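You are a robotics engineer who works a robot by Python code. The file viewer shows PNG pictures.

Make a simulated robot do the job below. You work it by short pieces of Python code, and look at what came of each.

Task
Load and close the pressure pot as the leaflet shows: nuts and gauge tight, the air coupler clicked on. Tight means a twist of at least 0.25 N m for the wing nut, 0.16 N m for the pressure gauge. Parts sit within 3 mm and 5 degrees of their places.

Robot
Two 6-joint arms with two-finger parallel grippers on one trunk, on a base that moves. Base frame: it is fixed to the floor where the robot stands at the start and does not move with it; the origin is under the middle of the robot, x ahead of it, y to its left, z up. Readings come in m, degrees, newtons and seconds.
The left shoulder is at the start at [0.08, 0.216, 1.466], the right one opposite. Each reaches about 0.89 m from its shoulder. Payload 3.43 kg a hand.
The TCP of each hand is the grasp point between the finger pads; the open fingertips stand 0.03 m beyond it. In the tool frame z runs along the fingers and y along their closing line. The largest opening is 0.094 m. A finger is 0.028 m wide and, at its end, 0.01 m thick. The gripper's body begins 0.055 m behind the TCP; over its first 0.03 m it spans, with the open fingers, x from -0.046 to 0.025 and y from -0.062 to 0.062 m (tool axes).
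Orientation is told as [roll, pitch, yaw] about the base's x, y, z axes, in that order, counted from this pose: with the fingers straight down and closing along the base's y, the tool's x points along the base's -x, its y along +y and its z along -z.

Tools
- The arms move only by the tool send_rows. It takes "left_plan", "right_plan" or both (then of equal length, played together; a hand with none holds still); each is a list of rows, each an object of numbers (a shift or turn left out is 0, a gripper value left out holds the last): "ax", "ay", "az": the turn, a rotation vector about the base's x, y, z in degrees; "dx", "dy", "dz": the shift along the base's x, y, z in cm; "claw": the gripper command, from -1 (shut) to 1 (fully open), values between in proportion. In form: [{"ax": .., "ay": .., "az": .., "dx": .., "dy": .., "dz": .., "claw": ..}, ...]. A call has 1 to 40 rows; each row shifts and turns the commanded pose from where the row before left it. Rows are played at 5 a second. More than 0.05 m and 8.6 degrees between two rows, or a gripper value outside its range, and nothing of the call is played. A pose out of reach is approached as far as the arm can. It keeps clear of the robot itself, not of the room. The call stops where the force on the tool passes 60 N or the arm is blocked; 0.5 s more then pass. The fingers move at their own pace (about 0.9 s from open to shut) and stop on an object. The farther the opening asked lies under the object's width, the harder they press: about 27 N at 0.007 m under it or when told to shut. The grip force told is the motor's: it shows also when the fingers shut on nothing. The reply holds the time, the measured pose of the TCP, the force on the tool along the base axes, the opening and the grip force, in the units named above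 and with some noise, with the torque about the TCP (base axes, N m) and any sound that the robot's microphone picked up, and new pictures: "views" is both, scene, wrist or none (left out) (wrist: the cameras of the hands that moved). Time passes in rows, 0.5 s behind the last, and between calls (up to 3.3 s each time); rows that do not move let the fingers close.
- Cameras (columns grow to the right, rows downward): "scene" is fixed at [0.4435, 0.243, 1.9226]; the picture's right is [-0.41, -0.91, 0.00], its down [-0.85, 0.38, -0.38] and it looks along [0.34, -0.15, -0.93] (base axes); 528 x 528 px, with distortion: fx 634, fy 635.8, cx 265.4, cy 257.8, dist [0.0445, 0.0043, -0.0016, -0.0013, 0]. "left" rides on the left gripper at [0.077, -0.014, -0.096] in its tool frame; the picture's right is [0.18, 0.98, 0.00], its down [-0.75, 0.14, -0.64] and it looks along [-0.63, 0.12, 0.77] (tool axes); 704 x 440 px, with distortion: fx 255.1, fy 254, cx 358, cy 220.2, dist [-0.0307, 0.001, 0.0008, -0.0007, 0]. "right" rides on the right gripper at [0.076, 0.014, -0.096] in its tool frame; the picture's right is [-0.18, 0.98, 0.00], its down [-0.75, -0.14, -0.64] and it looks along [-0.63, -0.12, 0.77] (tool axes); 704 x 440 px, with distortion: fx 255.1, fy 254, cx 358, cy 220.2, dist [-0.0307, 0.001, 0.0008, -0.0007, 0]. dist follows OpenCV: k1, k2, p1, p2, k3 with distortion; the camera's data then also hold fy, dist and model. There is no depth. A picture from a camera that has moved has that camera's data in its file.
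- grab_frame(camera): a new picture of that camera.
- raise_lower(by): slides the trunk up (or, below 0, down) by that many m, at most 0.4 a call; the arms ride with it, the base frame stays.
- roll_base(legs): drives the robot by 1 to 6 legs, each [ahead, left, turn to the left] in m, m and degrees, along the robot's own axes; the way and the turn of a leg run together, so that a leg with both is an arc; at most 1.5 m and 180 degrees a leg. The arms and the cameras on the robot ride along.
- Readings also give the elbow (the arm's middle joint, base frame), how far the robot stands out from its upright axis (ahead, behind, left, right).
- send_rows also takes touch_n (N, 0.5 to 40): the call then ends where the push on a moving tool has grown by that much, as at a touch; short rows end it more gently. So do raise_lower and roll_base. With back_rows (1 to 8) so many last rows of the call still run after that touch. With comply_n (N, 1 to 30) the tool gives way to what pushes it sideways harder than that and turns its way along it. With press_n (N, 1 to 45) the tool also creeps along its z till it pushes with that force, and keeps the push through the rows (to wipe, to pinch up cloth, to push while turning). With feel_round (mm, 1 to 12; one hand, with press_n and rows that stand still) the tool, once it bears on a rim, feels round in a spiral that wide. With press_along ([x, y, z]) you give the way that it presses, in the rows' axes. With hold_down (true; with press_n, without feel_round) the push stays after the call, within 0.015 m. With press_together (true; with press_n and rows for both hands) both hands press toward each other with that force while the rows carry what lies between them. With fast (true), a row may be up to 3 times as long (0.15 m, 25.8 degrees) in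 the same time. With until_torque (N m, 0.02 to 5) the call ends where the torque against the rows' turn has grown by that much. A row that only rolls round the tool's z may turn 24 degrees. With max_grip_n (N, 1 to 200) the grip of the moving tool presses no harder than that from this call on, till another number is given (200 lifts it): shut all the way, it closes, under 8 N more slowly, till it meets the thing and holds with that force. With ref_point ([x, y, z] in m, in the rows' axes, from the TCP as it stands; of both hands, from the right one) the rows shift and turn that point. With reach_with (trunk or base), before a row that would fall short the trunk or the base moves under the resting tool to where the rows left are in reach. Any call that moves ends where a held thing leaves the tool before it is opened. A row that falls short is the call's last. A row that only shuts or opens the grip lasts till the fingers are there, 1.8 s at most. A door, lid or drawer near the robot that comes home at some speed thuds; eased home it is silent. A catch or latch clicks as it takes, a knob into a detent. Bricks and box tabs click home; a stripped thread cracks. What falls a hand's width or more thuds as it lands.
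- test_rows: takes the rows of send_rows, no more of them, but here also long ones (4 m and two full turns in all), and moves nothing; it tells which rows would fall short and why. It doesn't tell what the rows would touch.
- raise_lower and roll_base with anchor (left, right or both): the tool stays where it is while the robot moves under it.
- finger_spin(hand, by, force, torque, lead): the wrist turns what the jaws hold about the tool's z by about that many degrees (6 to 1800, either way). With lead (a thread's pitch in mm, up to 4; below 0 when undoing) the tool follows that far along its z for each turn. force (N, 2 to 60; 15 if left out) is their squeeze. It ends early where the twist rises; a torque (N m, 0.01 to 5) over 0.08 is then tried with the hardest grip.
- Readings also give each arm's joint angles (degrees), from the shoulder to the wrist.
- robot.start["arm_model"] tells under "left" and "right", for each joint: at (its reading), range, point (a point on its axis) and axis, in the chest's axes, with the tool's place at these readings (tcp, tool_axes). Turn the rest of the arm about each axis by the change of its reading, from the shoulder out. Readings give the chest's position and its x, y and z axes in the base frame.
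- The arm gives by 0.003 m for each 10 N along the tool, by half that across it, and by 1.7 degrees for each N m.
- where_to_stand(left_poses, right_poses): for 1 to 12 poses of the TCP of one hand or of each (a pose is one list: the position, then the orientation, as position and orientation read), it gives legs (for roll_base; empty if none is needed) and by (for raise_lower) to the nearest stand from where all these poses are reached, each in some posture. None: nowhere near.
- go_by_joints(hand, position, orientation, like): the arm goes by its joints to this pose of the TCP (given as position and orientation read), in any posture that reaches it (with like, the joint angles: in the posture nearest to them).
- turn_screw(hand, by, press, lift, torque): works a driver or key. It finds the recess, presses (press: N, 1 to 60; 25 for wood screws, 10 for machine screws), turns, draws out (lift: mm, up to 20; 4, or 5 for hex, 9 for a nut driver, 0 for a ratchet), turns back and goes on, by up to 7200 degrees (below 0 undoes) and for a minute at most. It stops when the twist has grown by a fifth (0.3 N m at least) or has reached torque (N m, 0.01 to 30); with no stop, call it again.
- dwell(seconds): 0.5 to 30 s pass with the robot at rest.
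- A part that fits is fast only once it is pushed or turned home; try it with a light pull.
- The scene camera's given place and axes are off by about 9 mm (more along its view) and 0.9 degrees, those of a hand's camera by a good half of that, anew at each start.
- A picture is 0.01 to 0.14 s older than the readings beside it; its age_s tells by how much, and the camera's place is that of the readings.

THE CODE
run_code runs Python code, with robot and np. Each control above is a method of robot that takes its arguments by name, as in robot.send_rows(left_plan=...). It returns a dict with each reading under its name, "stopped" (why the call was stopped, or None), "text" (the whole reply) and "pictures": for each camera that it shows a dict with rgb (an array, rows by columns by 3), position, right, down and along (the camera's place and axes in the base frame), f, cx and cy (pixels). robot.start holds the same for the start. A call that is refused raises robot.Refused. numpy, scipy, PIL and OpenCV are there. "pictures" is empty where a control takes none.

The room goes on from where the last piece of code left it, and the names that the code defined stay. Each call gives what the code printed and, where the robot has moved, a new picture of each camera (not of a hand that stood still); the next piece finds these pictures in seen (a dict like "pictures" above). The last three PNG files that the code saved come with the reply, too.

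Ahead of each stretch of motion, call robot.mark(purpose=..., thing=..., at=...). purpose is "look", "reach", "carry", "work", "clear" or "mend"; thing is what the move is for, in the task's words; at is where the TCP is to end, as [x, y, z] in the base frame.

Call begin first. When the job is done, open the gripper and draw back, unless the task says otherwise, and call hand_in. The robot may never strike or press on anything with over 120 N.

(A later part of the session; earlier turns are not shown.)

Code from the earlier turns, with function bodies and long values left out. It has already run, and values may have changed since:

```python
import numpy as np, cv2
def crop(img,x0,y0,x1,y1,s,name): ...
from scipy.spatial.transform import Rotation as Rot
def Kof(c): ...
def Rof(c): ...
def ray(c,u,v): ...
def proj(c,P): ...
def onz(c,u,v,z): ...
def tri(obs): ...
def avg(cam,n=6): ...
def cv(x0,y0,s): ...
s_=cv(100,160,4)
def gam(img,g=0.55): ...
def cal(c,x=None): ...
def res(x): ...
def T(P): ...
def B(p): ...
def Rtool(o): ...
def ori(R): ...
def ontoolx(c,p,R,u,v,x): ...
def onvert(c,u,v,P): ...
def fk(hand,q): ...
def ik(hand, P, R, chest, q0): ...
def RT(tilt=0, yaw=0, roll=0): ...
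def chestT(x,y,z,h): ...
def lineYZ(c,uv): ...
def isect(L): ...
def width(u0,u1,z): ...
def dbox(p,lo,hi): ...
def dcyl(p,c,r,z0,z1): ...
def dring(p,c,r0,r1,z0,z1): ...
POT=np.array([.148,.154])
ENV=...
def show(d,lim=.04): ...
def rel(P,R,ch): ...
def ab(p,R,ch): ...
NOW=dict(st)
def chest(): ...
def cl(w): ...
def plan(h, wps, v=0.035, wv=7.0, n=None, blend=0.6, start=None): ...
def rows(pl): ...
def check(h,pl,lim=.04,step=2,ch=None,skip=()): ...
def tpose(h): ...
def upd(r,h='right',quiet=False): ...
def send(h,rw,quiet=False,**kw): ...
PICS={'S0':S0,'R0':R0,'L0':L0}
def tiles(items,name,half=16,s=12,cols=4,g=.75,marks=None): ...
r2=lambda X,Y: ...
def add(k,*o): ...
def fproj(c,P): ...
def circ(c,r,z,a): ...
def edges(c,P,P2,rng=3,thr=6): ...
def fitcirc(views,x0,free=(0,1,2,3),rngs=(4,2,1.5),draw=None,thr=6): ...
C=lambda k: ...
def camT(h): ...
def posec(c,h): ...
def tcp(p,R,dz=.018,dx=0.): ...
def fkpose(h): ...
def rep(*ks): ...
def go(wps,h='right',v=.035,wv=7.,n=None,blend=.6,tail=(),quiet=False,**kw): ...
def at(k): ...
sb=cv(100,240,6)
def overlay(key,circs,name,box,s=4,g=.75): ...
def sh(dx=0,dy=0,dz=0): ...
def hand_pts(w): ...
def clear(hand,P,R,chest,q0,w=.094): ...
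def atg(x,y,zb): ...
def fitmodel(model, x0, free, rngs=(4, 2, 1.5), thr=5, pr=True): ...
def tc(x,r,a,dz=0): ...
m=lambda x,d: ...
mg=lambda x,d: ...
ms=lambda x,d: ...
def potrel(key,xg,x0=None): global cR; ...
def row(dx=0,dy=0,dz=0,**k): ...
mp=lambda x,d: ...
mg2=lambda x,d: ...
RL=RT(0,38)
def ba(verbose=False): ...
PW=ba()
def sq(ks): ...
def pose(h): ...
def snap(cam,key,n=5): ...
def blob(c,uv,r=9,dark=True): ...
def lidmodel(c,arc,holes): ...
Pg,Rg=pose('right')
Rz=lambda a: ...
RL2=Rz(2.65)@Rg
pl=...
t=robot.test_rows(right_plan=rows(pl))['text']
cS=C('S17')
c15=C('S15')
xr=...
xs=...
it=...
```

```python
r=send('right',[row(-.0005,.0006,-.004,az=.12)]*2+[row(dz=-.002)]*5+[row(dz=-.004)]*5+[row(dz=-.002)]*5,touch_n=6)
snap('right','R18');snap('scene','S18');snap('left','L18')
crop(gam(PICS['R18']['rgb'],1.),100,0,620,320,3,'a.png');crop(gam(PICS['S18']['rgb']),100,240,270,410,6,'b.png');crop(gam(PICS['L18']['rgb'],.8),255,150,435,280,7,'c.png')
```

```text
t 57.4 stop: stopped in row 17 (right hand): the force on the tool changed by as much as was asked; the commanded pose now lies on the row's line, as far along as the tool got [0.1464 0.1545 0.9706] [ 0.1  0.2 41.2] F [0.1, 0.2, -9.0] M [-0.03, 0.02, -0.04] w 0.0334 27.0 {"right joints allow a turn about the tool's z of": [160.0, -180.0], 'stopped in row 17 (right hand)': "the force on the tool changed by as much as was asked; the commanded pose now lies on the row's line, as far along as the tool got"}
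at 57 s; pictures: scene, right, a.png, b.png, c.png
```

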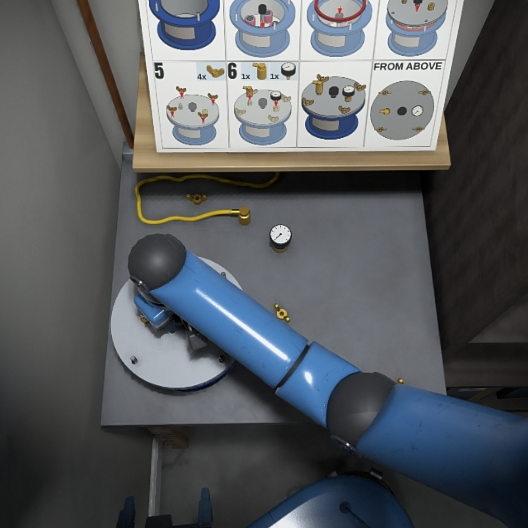

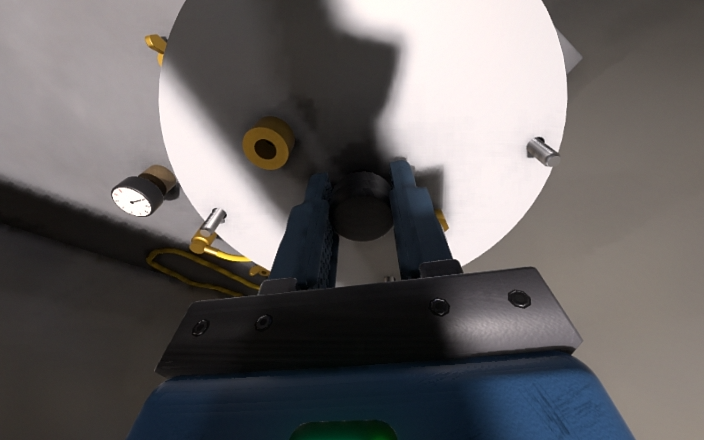

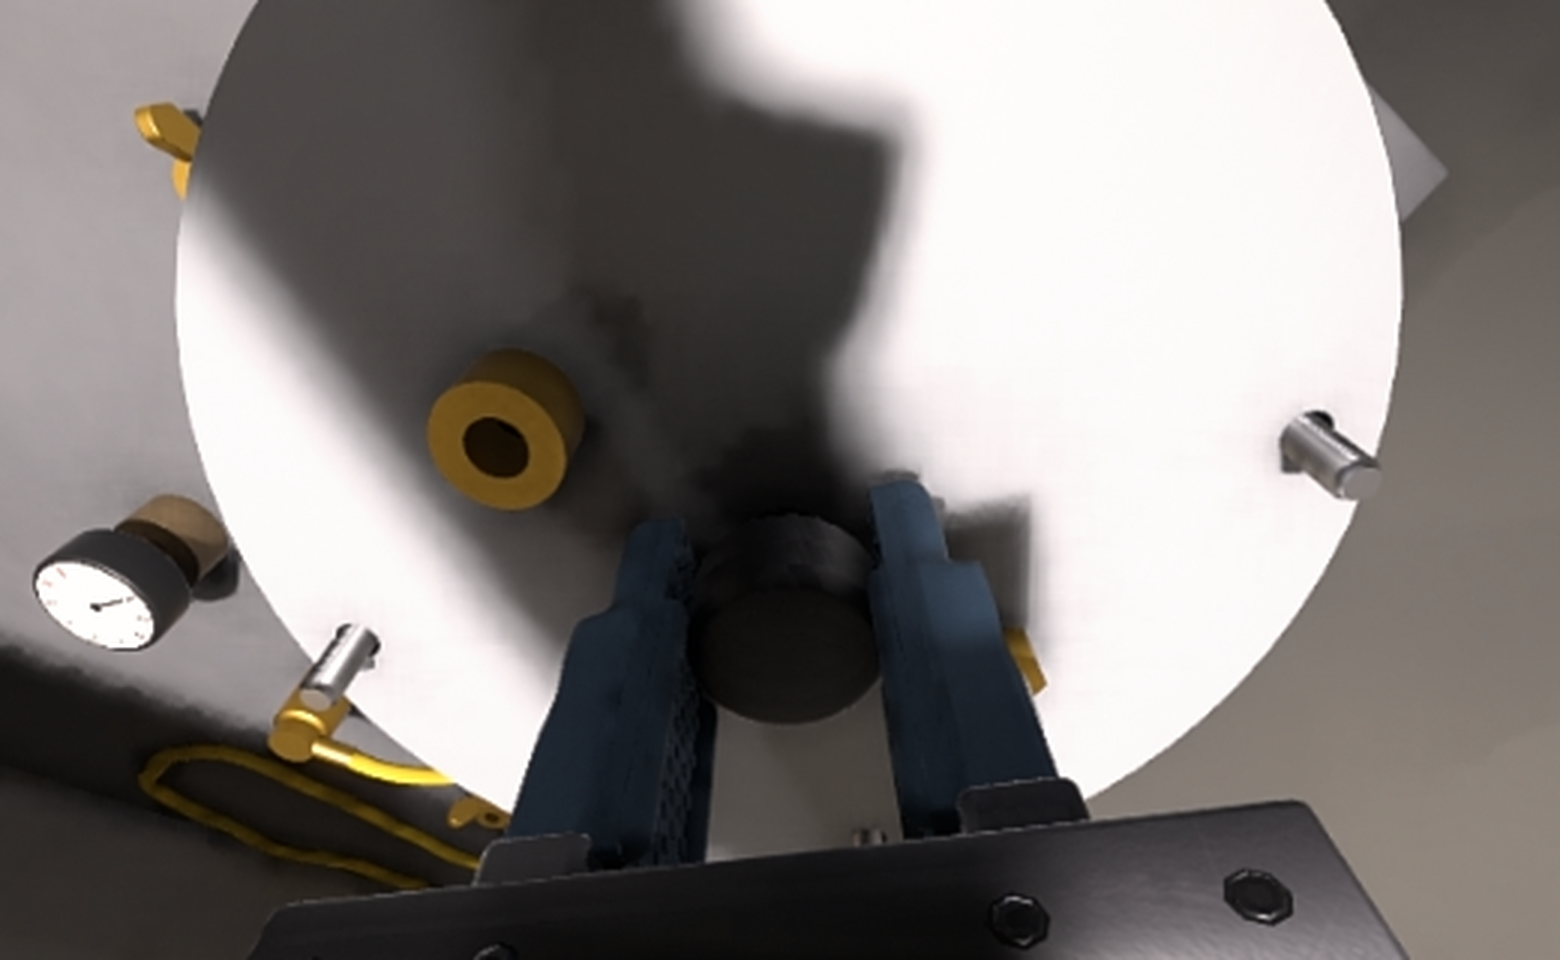

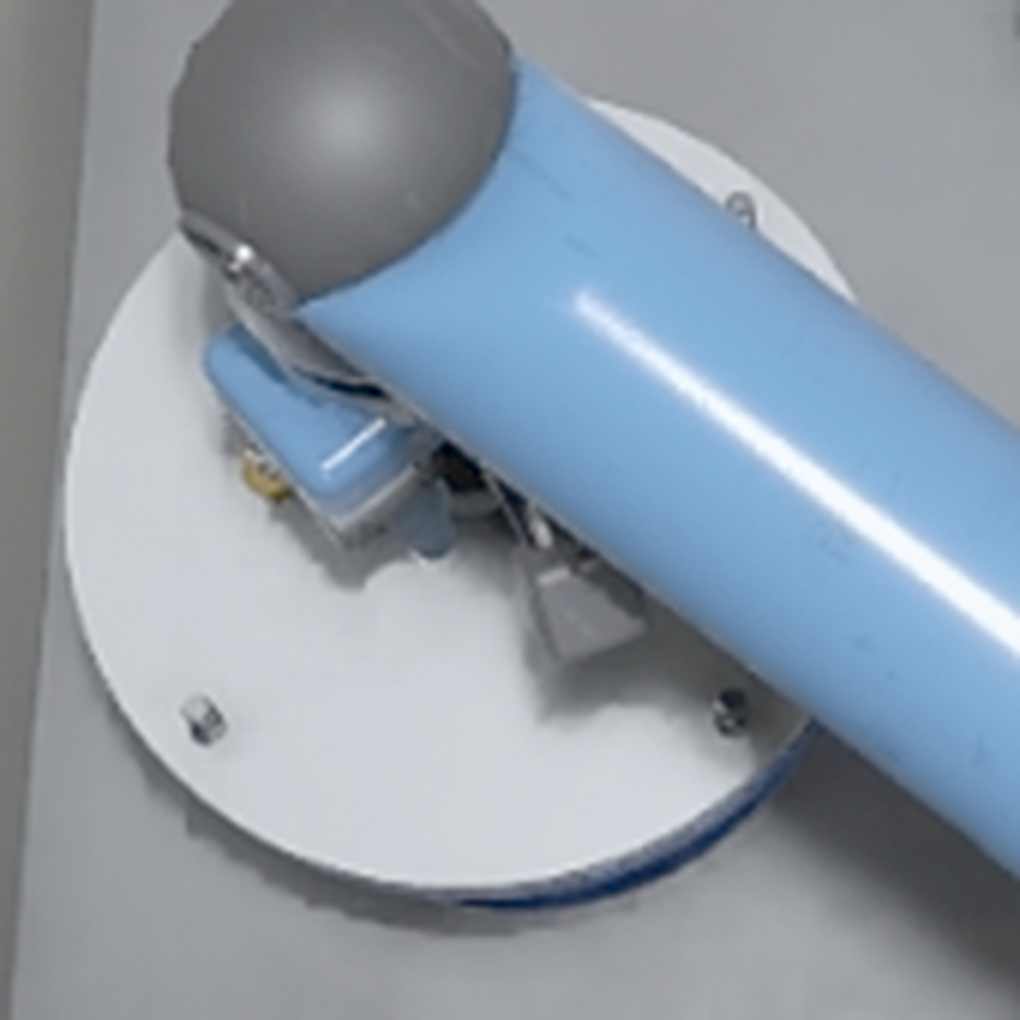

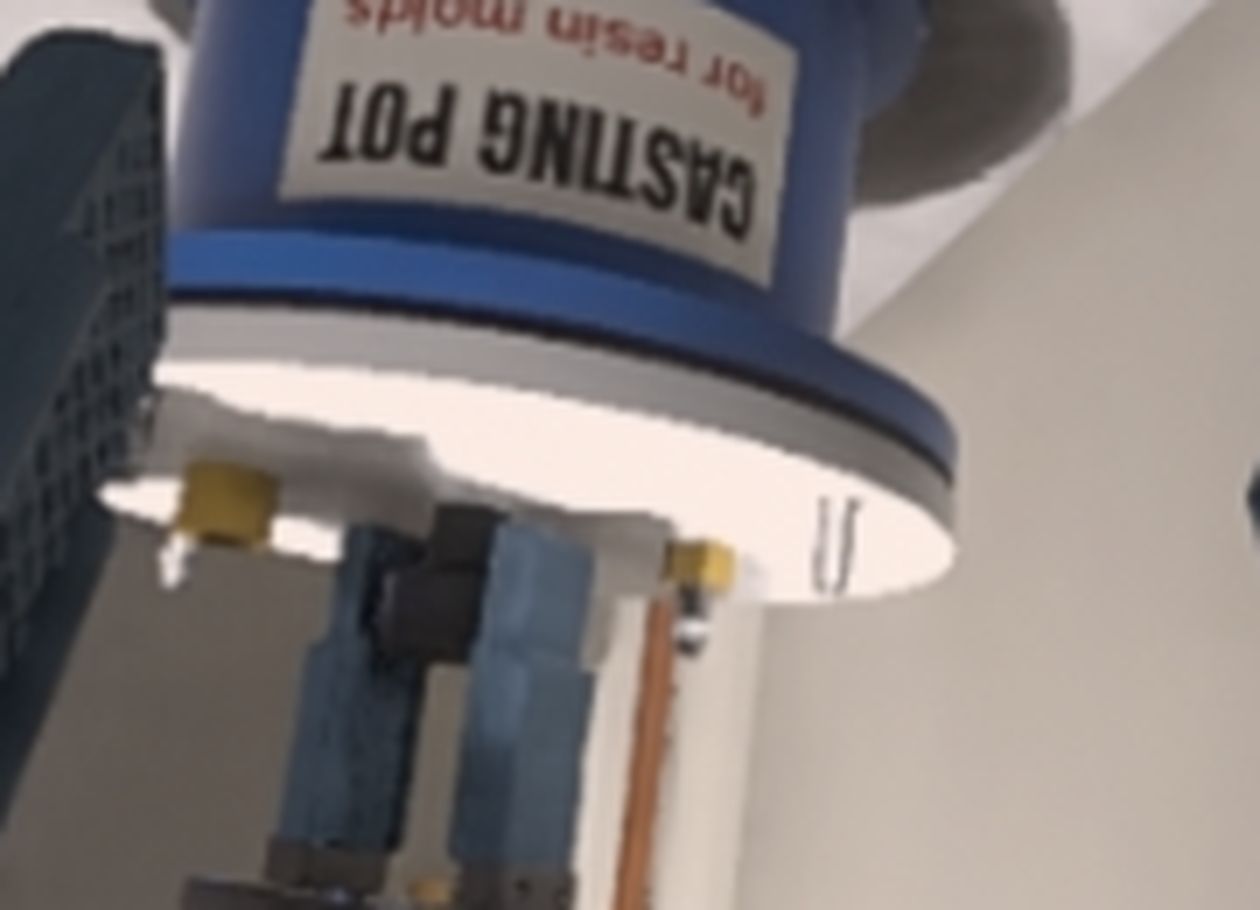

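```python
cS=C('S0');NUT={}
for k,(h,a,b) in dict(A=((1221,918),(1202,884),(1247,946)),B=((899,926),(888,885),(914,960)),C=((727,616),(705,582),(752,637)),D=((388,153),(353,145),(421,146))).items():
    d=T(onz(cS,*s_(*a),.822))-T(onz(cS,*s_(*b),.822));NUT[k]=np.r_[T(onz(cS,*s_(*h),.81))[:2],np.degrees(np.arctan2(d[1],d[0]))];print(k,NUT[k].round(4),np.linalg.norm(d).round(4))
POT[:]=[.147,.153]
ENV['lid']=lambda p:np.min([dcyl(p,POT,.112,.9,.933),dcyl(p,POT,.017,.9,.969),dcyl(p,POT+[0,.055],.008,.9,.959),dcyl(p,POT-[0,.055],.011,.9,.95)],0)
ENV['table']=lambda p:dbox(p,[0,-.307,.76],[.55,.3,.7975]);ENV['gauge']=lambda p:dcyl(p,[.333,-.017],.025,.8,.86)
robot.mark(purpose='clear',thing='lid',at=B([.147,.153,1.015]).tolist())
send('right',[row(dz=-.001),dict(claw=cl(.046))])
snap('right','R19')
P,R=pose('right');RN=RT(0,NUT['C'][2])
pl=plan('right',[(P+sh(dz=.048),R,None),(B([.185,.0,1.005]),RN,.038),(B([.192,-.02,.96]),RN,None),(B([.192,-.0177,.862]),RN,None)],blend=.5)
check('right',pl,.03,1)
```

```text
A [ 0.0515 -0.232  32.3191] 0.0318
B [ 0.049  -0.09   16.8746] 0.0339
C [ 0.1913 -0.017  38.5457] 0.0337
D [ 0.4314  0.1464 88.7477] 0.0333
t 58.8 stop: None [0.1458 0.1535 0.9695] [-0.3 -0.2 41.2] F [-0.4, -0.8, 0.5] M [-0.01, -0.03, -0.03] w 0.0463 0.1 {"right joints allow a turn about the tool's z of": [160.0, -180.0]}
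0 [0.146 0.154 0.97 ] [-21  27   0  72   0 -99  12] 0.0 {'lid': 0.006}
1 [0.146 0.153 0.978] [ -21   27    0   73    0 -100   12] 0.0 {'lid': 0.006}
2 [0.146 0.152 1.   ] [ -21   27    0   77    0 -104   12] 0.0 {'lid': 0.007}
3 [0.15  0.136 1.014] [ -20   26    0   82    0 -108   11] 0.0 {'lid': 0.015}
4 [0.158 0.106 1.014] [ -17   23    0   86    0 -109    9] 0.0 {'lid': 0.014}
5 [0.166 0.075 1.011] [ -14   20    0   90    0 -111    6] 0.0 {}
6 [0.174 0.044 1.009] [ -10   18    0   94    0 -111    3] 0.0 {}
7 [0.181 0.014 1.004] [  -7   16    0   96    0 -112    0] 0.0 {}
8 [ 0.187 -0.007  0.987] [  -4   14    0   96    0 -109   -2] 0.0 {}
9 [ 0.191 -0.017  0.958] [  -3   12    0   92    0 -104   -4] 0.0 {}
10 [ 0.192 -0.019  0.926] [ -2  12   0  87   0 -99  -4] 0.0 {'lid': 0.03}
11 [ 0.192 -0.018  0.894] [ -2  12   0  81   0 -93  -4] 0.0 {'pot': 0.029, 'lid': 0.021}
12 [ 0.192 -0.018  0.87 ] [ -2  12   0  76   0 -89  -4] 0.0 {'pot': 0.016, 'lid': 0.011}
13 [ 0.192 -0.018  0.862] [ -3  13   0  74   0 -87  -4] 0.0 {'pot': 0.012, 'lid': 0.011}
at 59 s; pictures: scene, right
```

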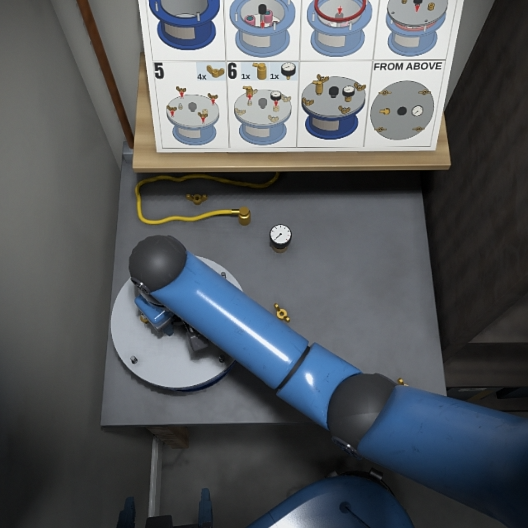

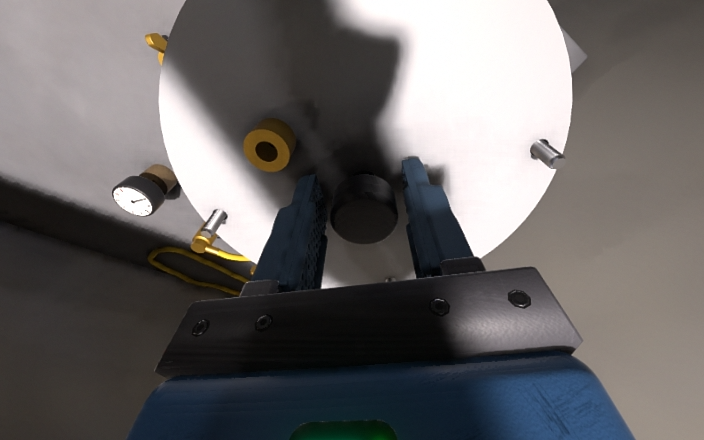

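```python
robot.mark(purpose='reach',thing='wing nut',at=B([.192,-.0177,.83]).tolist())
send('right',rows(pl))
snap('right','R20');snap('scene','S20');snap('left','L20')
n=fitcirc([(C('R20'),np.r_[0:360:15.])],[.192,-.0177,.004,.81],free=(0,1,2),rngs=(4,2,1.5))
overlay('R20',[n],'a.png',(280,80,450,230),7);crop(gam(PICS['S20']['rgb']),100,240,270,410,6,'b.png')
```

```text
t 61.9 stop: None [ 0.1932 -0.0176  0.8625] [ 0.   0.1 38.6] F [0.2, -0.5, 0.3] M [0.01, 0.01, 0.03] w 0.0382 0.1 {"right joints allow a turn about the tool's z of": [170.0, -160.0]}
[ 0.191  -0.0162  0.0042  0.81  ] n 24 med 0.02
at 62 s; pictures: scene, right, a.png, b.png
```

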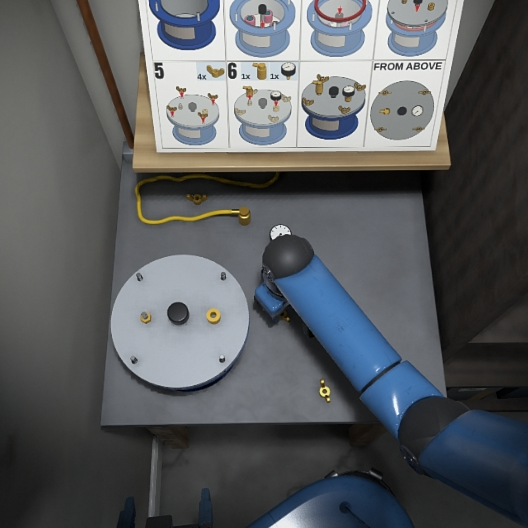

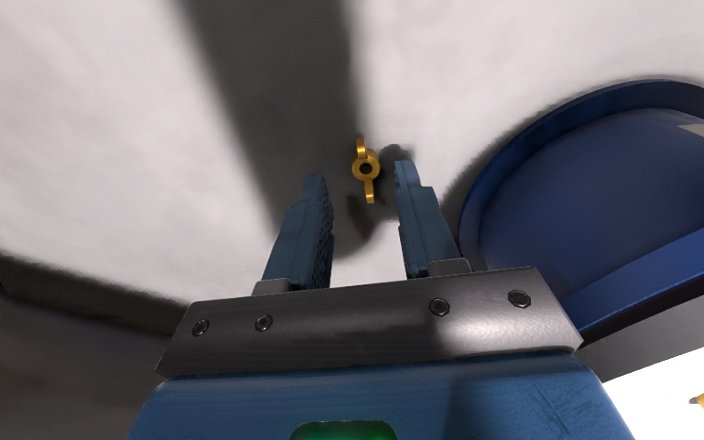

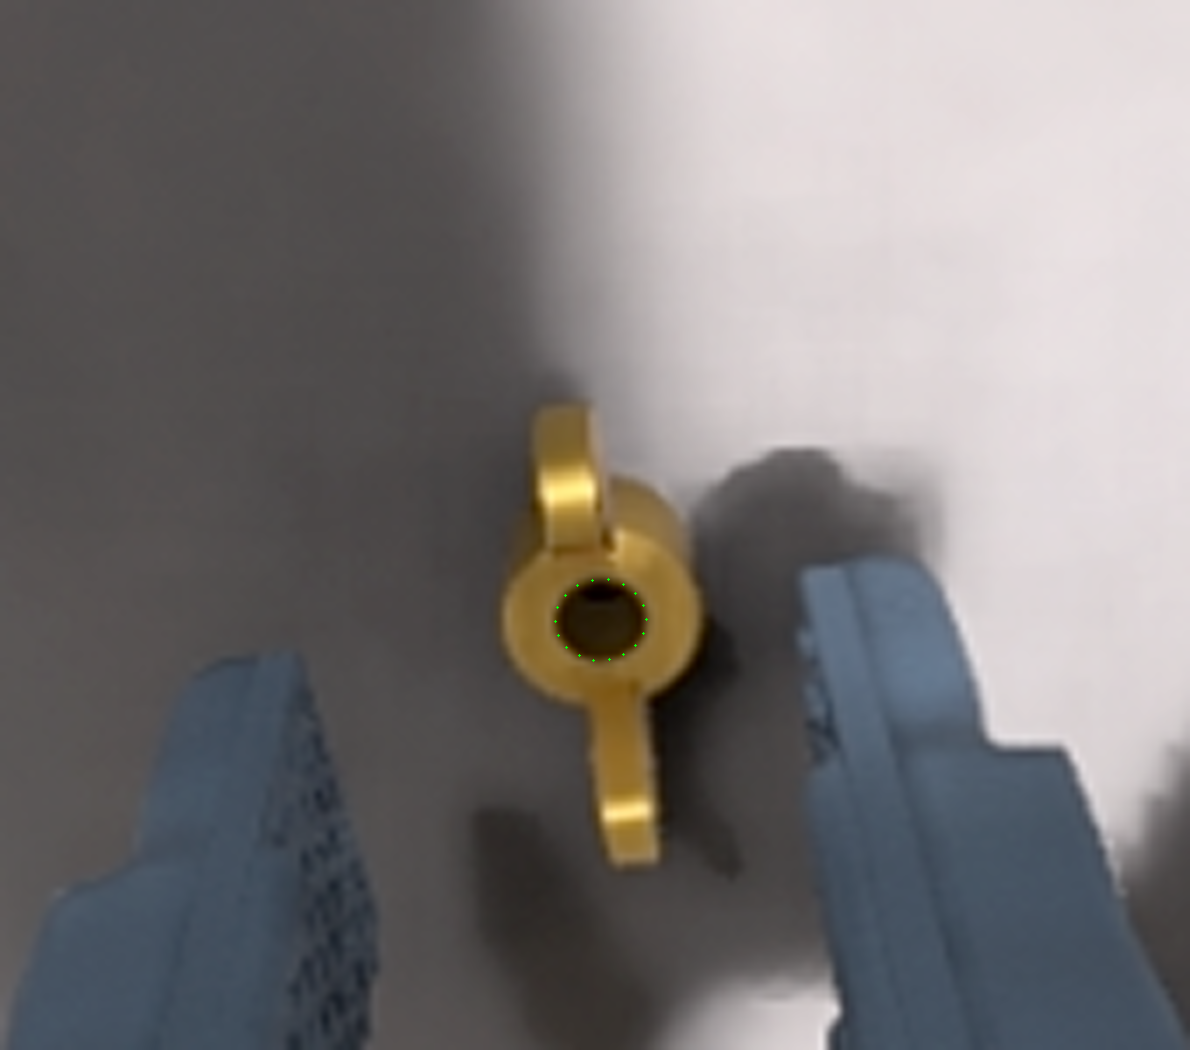

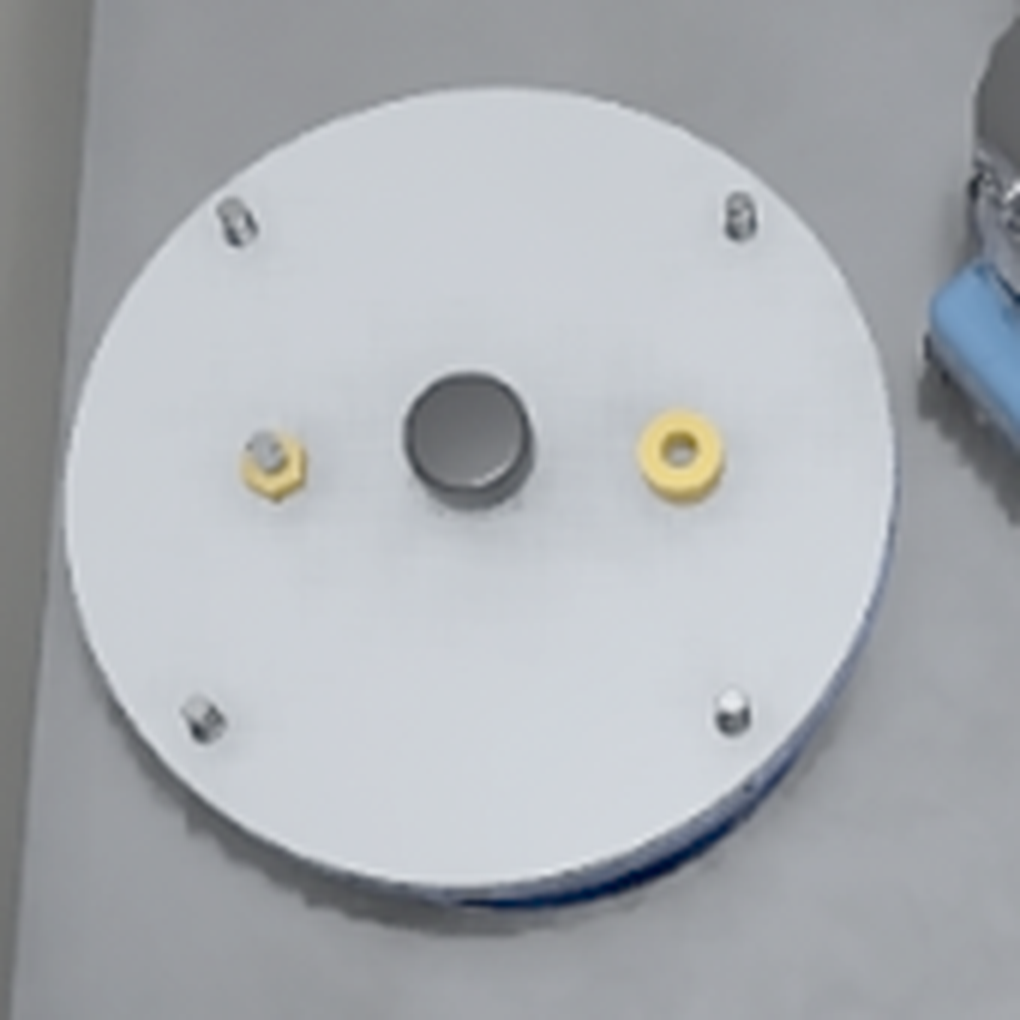

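```python
go([(B([n[0]+.0002,n[1],.8295]),RN,.032)],v=.013)
send('right',[dict(claw=-1)])
c=snap('right','R21')
def bore(key,z,guess=None,r=.0042,rngs=(4,2,1.5)):
    c=PICS[key];g=T(c['tcp']+c['Rt']@[0,0,.02]) if guess is None else guess
    n=fitcirc([(C(key),np.r_[0:360:15.])],[g[0],g[1],r,z],free=(0,1,2),rngs=rngs)
    print('in tool',(c['Rt'].T@(B([n[0],n[1],z])-c['tcp'])*1000).round(2));return n
n2=bore('R21',.81)
h=fitcirc([(C('R21'),np.r_[25:150:8.,-150:-25:8.]+38),(C('R20'),np.r_[25:150:8.,-150:-25:8.]+38)],[n2[0],n2[1],.009,.81],free=(2,),rngs=(2,1.5))
overlay('R21',[n2,h,[h[0],h[1],h[2],.7975]],'a.png',(280,100,450,250),7)
```

```text
t 63.5 stop: None [ 0.1908 -0.0168  0.8299] [ 0.   0.2 38.5] F [0.0, -1.2, 1.7] M [0.0, -0.05, 0.0] w 0.0311 0.2 {"right joints allow a turn about the tool's z of": [170.0, -160.0]}
t 64.1 stop: None [ 0.1913 -0.0172  0.8304] [-0.   0.1 38.5] F [-0.3, -0.9, 4.5] M [-0.04, 0.0, 0.01] w 0.0169 27.1 {'left_mean force': [0.2, -0.24, 0.1], 'right_mean force': [-0.71, -0.51, 3.37], "right joints allow a turn about the tool's z of": [170.0, -160.0]}
[ 0.1916 -0.0174  0.0042  0.81  ] n 24 med 0.02
in tool [-0.17 -0.33 20.36]
[ 0.1916 -0.0174  0.0091  0.81  ] n 31 med 0.22
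at 64 s; pictures: scene, right, a.png
```

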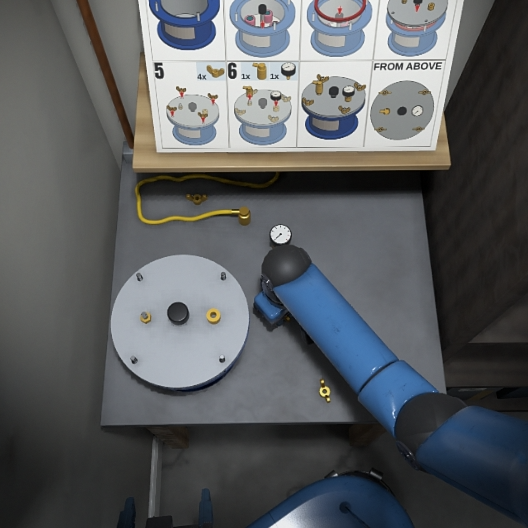

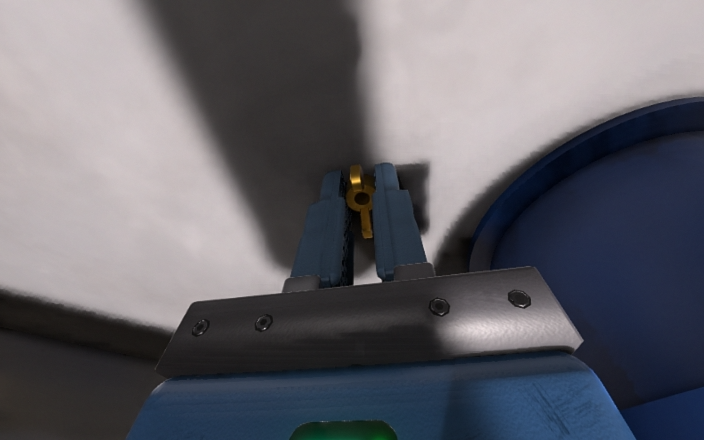

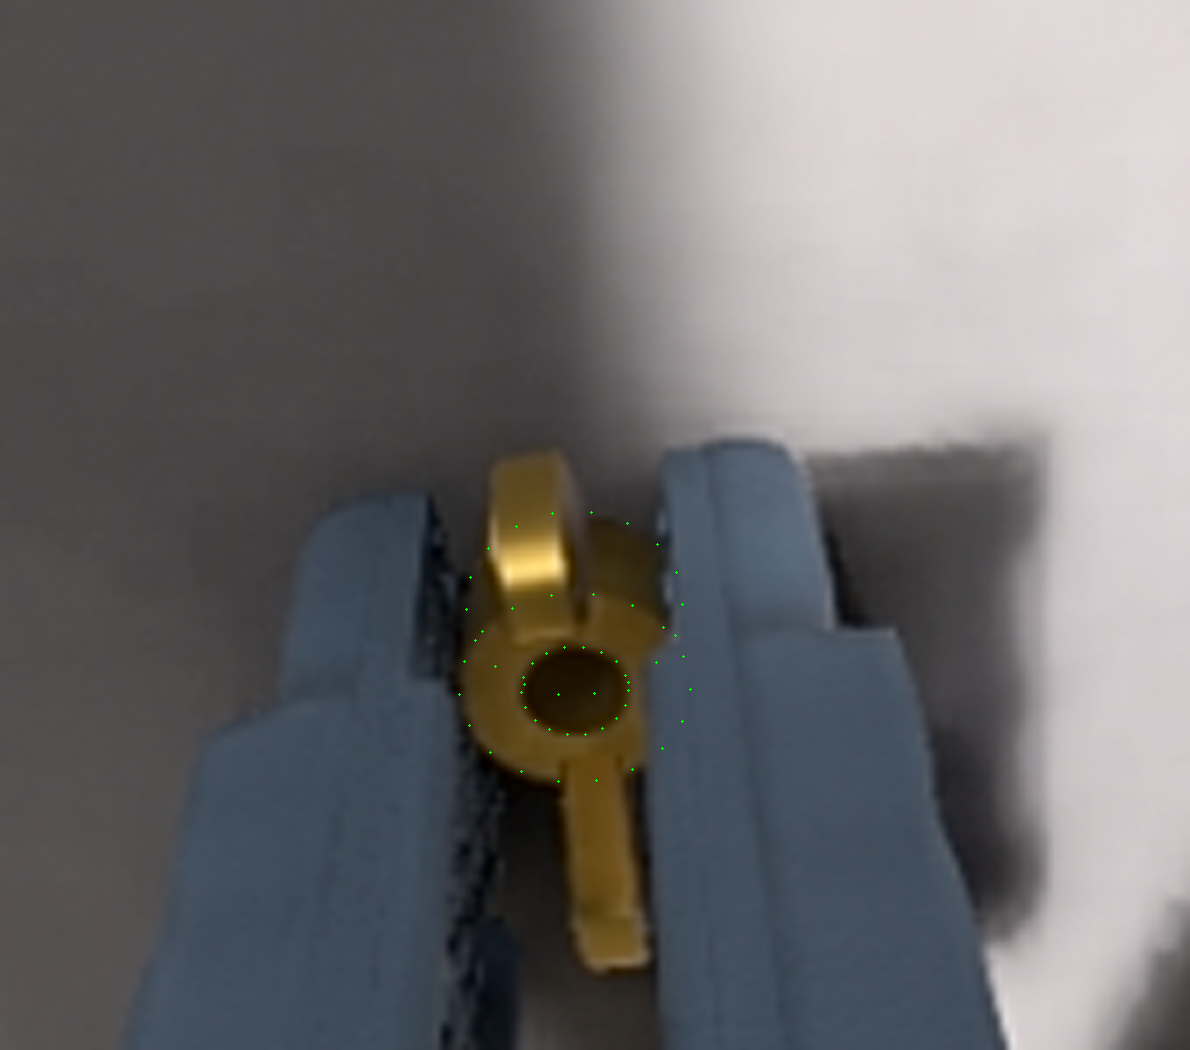

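```python
STUD={'FR':np.array([.0775,.0833]),'FL':np.array([.0772,.2222]),'BL':np.array([.2158,.2229]),'BR':np.array([.2162,.0838])}
P,R=pose('right');s=STUD['FR']
pl=plan('right',[(P+sh(0,-.004,.07),RT(0,45),None),(B([.17,-.01,.995]),RT(0,85),None),(B([.12,.045,1.003]),RT(0,125),None),(B([*s,.993]),RT(0,155),None)],blend=.6,wv=7.8)
check('right',pl,.03,2)
t=robot.test_rows(right_plan=rows(pl))['text'];print(t)
if 'every row' in t:
    robot.mark(purpose='carry',thing='wing nut',at=B([*s,.981]).tolist())
    send('right',rows(pl))
    snap('right','R22');snap('scene','S22');snap('left','L22')
    overlay('R22',[[*s,.0046,.933],[*s,.0033,.952]],'a.png',(280,100,450,250),7);crop(gam(PICS['L22']['rgb'],.8),235,150,415,280,7,'c.png')
```

```text
0 [ 0.191 -0.017  0.83 ] [ -3  14   0  67   0 -81  -4] 0.0 {'table': 0.002, 'pot': 0.01, 'lid': 0.01}
2 [ 0.191 -0.019  0.863] [ -3  13   0  75   0 -87  -7] 0.0 {'pot': 0.013, 'lid': 0.012}
4 [ 0.188 -0.019  0.915] [ -3  11   0  86   0 -97 -17] 0.0 {}
6 [ 0.18  -0.015  0.951] [  -4   11    0   92    0 -104  -30] 0.0 {}
8 [ 0.172 -0.011  0.985] [  -5   12    0   98    0 -110  -44] 0.0 {}
10 [0.156 0.005 0.997] [  -8   12    0  100    0 -112  -56] 0.0 {}
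12 [0.138 0.025 1.   ] [ -12   12    0  101    0 -112  -67] 0.0 {}
14 [0.119 0.045 1.002] [ -16   12    0  101    0 -113  -78] 0.0 {}
16 [0.098 0.064 0.998] [ -19   12    0  100    0 -112  -89] 0.0 {'studs': 0.022}
18 [0.08  0.081 0.994] [ -23   12    0   99    0 -111  -98] 0.0 {'studs': 0.013}
19 [0.078 0.083 0.993] [ -23   12    0   99    0 -111 -100] 0.0 {'studs': 0.013, 'lid': 0.029}
every row is in reach
t 68.8 stop: None [0.0779 0.0835 0.9922] [ -0.   -0.2 154.9] F [0.2, 0.1, -0.3] M [-0.03, -0.01, -0.02] w 0.0169 26.7 {"right joints allow a turn about the tool's z of": [270.0, -70.0]}
at 69 s; pictures: scene, right, a.png, c.png
```

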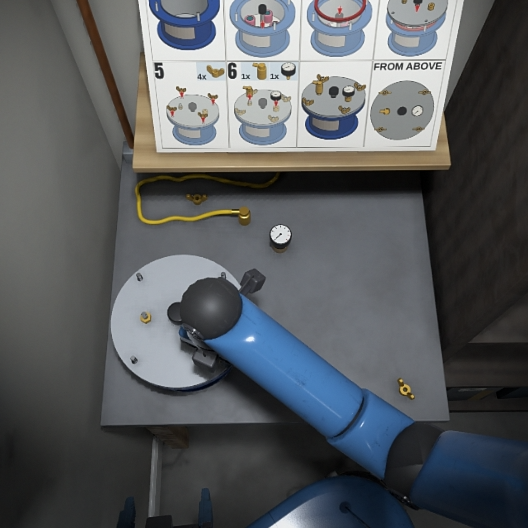

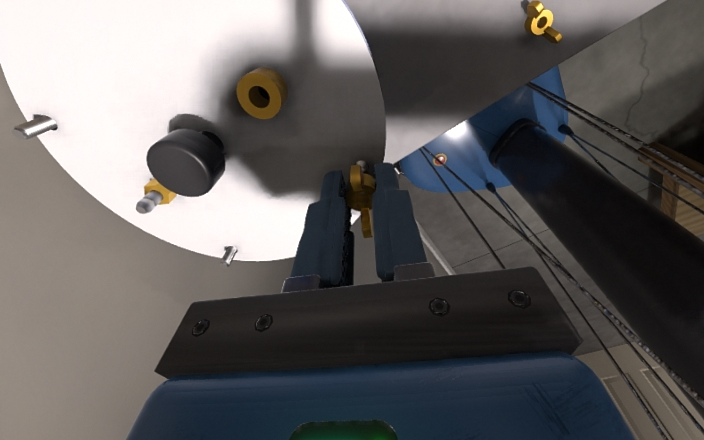

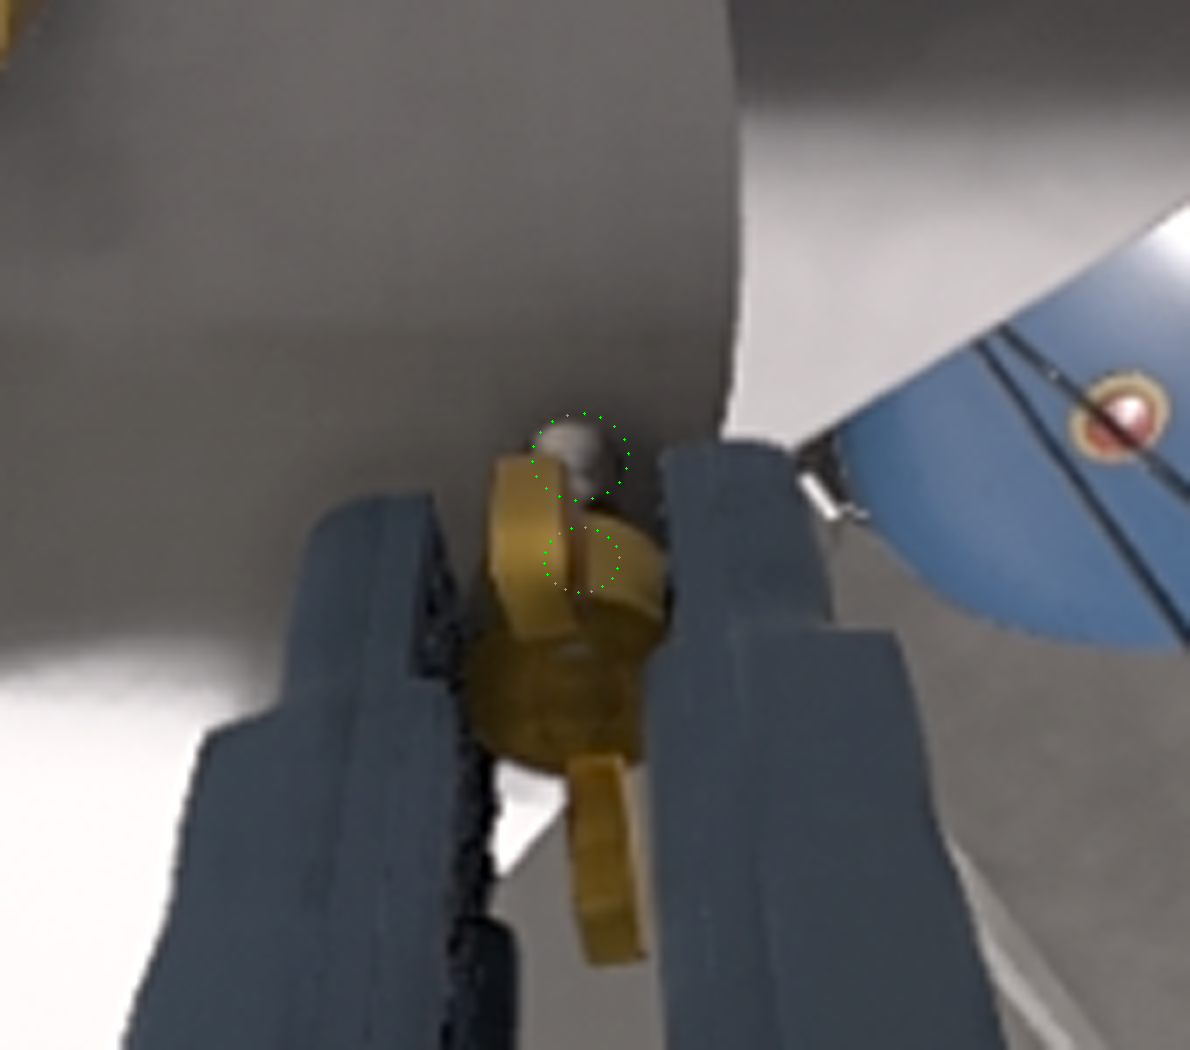

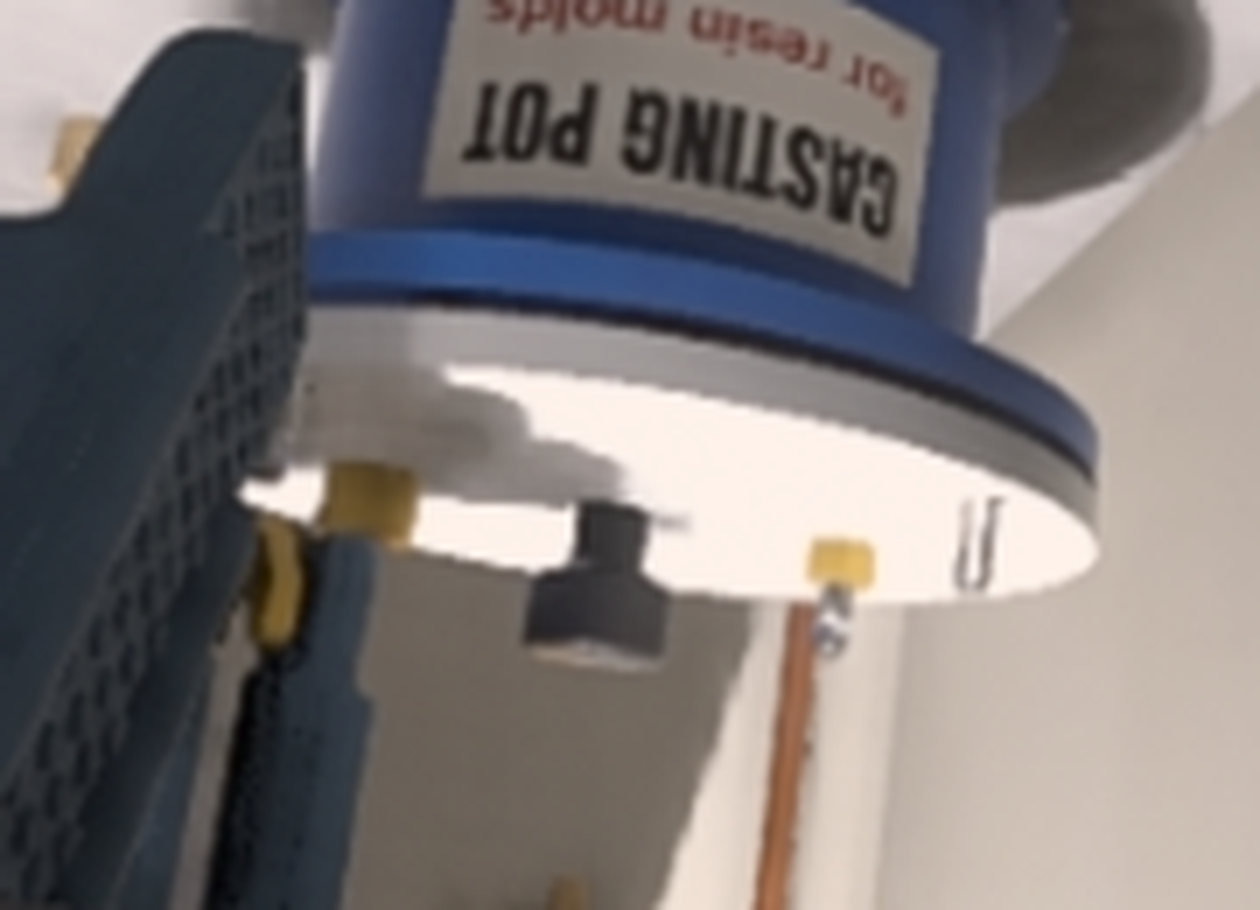

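```python
r=send('right',[row(0,.0001,-.004)]+[row(dz=-.0015)]*16,touch_n=3)
snap('right','R23')
overlay('R23',[[*s,.0046,.933],[*s,.0033,.952]],'a.png',(280,100,450,250),7)
```

```text
t 70.6 stop: stopped in row 6 (right hand): the force on the tool changed by as much as was asked; the commanded pose now lies on the row's line, as far along as the tool got [0.0777 0.0839 0.9836] [  0.   -0.2 154.9] F [-0.2, -0.4, -0.3] M [-0.02, 0.0, 0.0] w 0.0169 26.6 {"right joints allow a turn about the tool's z of": [270.0, -70.0], 'stopped in row 6 (right hand)': "the force on the tool changed by as much as was asked; the commanded pose now lies on the row's line, as far along as the tool got"}
at 71 s; pictures: scene, right, a.png
```

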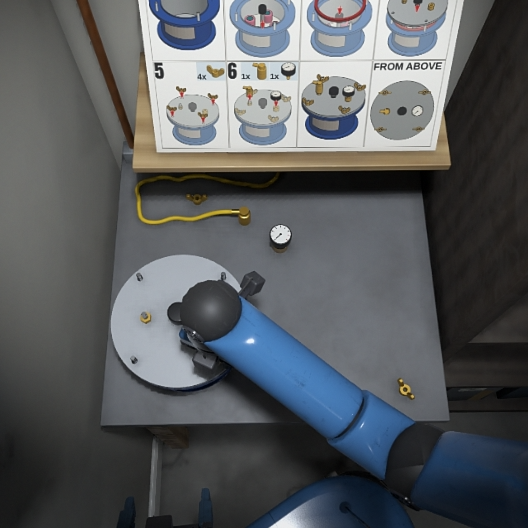

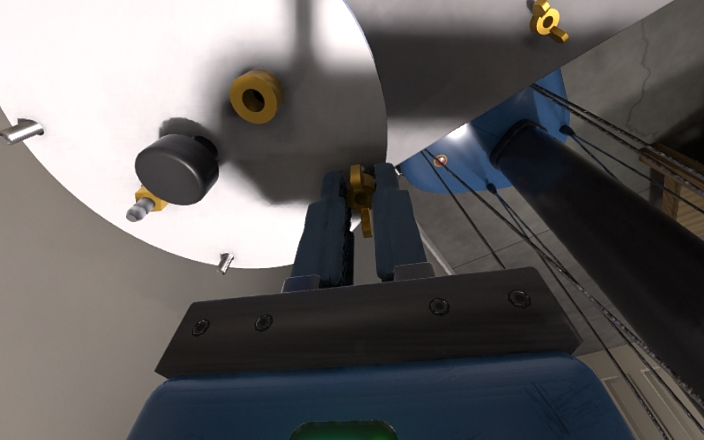

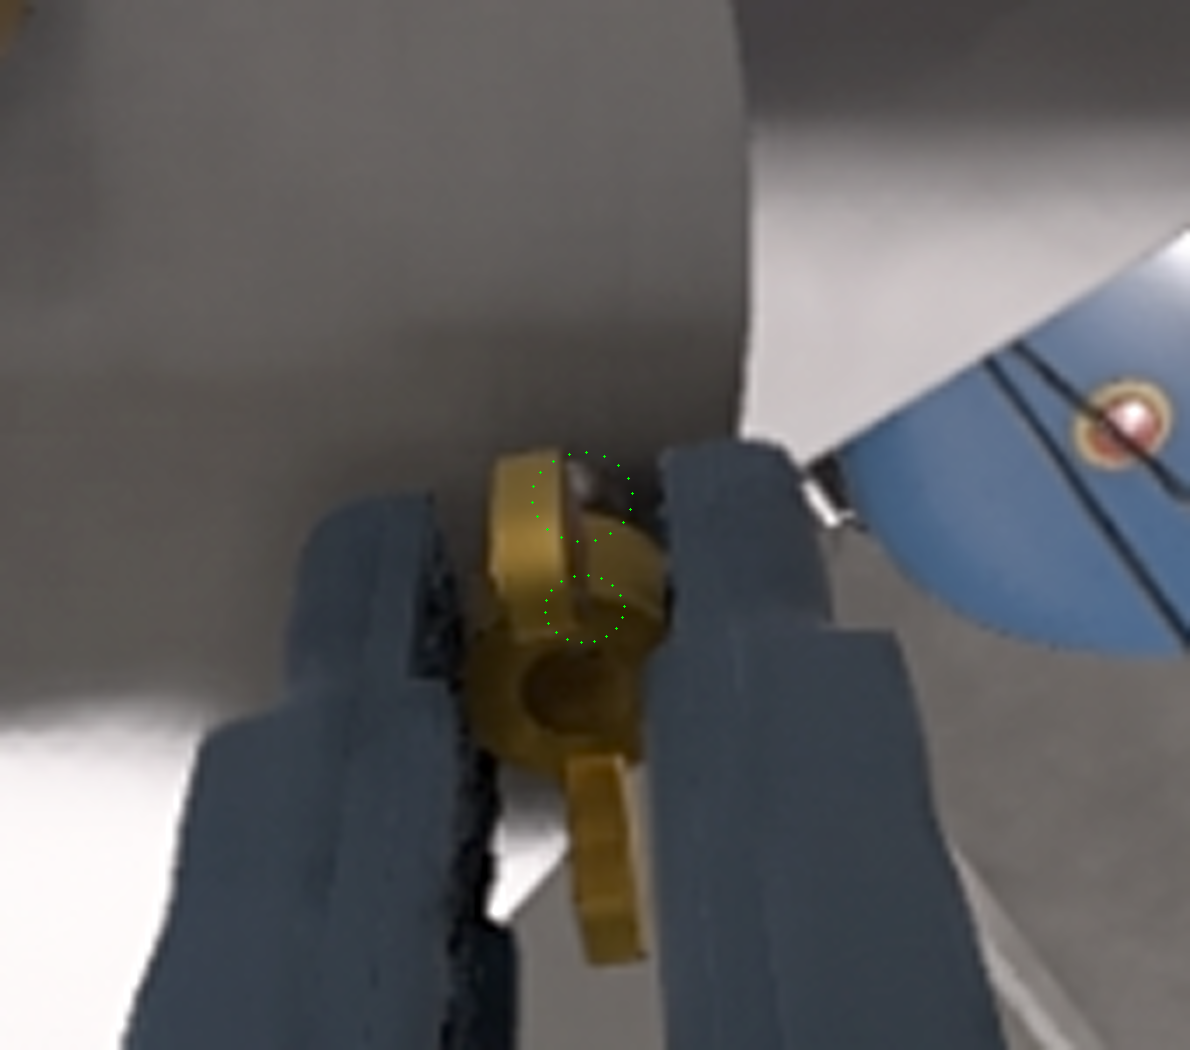

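```python
it=[];mk=[]
for k in('R22','R23'):
    c=C(k)
    for n_ in('FL','BL'):
        uv=fproj(c,B([*STUD[n_],.952]))[0];it.append((c,*fproj(c,B([*STUD[n_],.943]))[0]));mk.append(list(fproj(c,circ(STUD[n_],.0032,.952,np.arange(0,360,30.))))+list(fproj(c,circ(STUD[n_],.0046,.933,np.arange(0,360,30.)))))
    it.append((c,*fproj(c,B([*s,.938]))[0]));mk.append(list(fproj(c,circ(s,.0046,.933,np.arange(0,360,30.)))))
    fitcirc([(c,np.r_[40:160:3.,240:285:3.])],[.147,.153,.112,.933],free=(0,1,3),rngs=(3,1.5))
    fitcirc([(c,np.r_[0:360:15.])],[.147,.098,.005,.9495],free=(0,1,2),rngs=(3,1.5))
for k in('R18','R19'):
    c=C(k);fitcirc([(c,np.r_[25:50:3.,95:165:3.,268:300:3.])],[.147,.153,.112,.933],free=(0,1,3),rngs=(3,1.5));fitcirc([(c,np.r_[0:360:15.])],[.147,.098,.005,.9495],free=(0,1,2),rngs=(3,1.5))
tiles(it,'a.png',half=24,s=10,cols=3,marks=mk,g=.6)
```

```text
[0.147  0.1539 0.112  0.9344] n 48 med 0.11
[0.1467 0.0992 0.0053 0.9495] n 24 med 0.03
[0.1471 0.1538 0.112  0.9345] n 48 med 0.11
[0.1468 0.0992 0.0053 0.9495] n 24 med 0.01
[0.1463 0.1541 0.112  0.9332] n 33 med 0.08
[0.1464 0.0992 0.0052 0.9495] n 24 med 0.07
[0.1474 0.1533 0.112  0.9321] n 12 med 0.06
[0.1462 0.0992 0.0053 0.9495] n 24 med 0.05
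at 71 s; pictures: a.png
```

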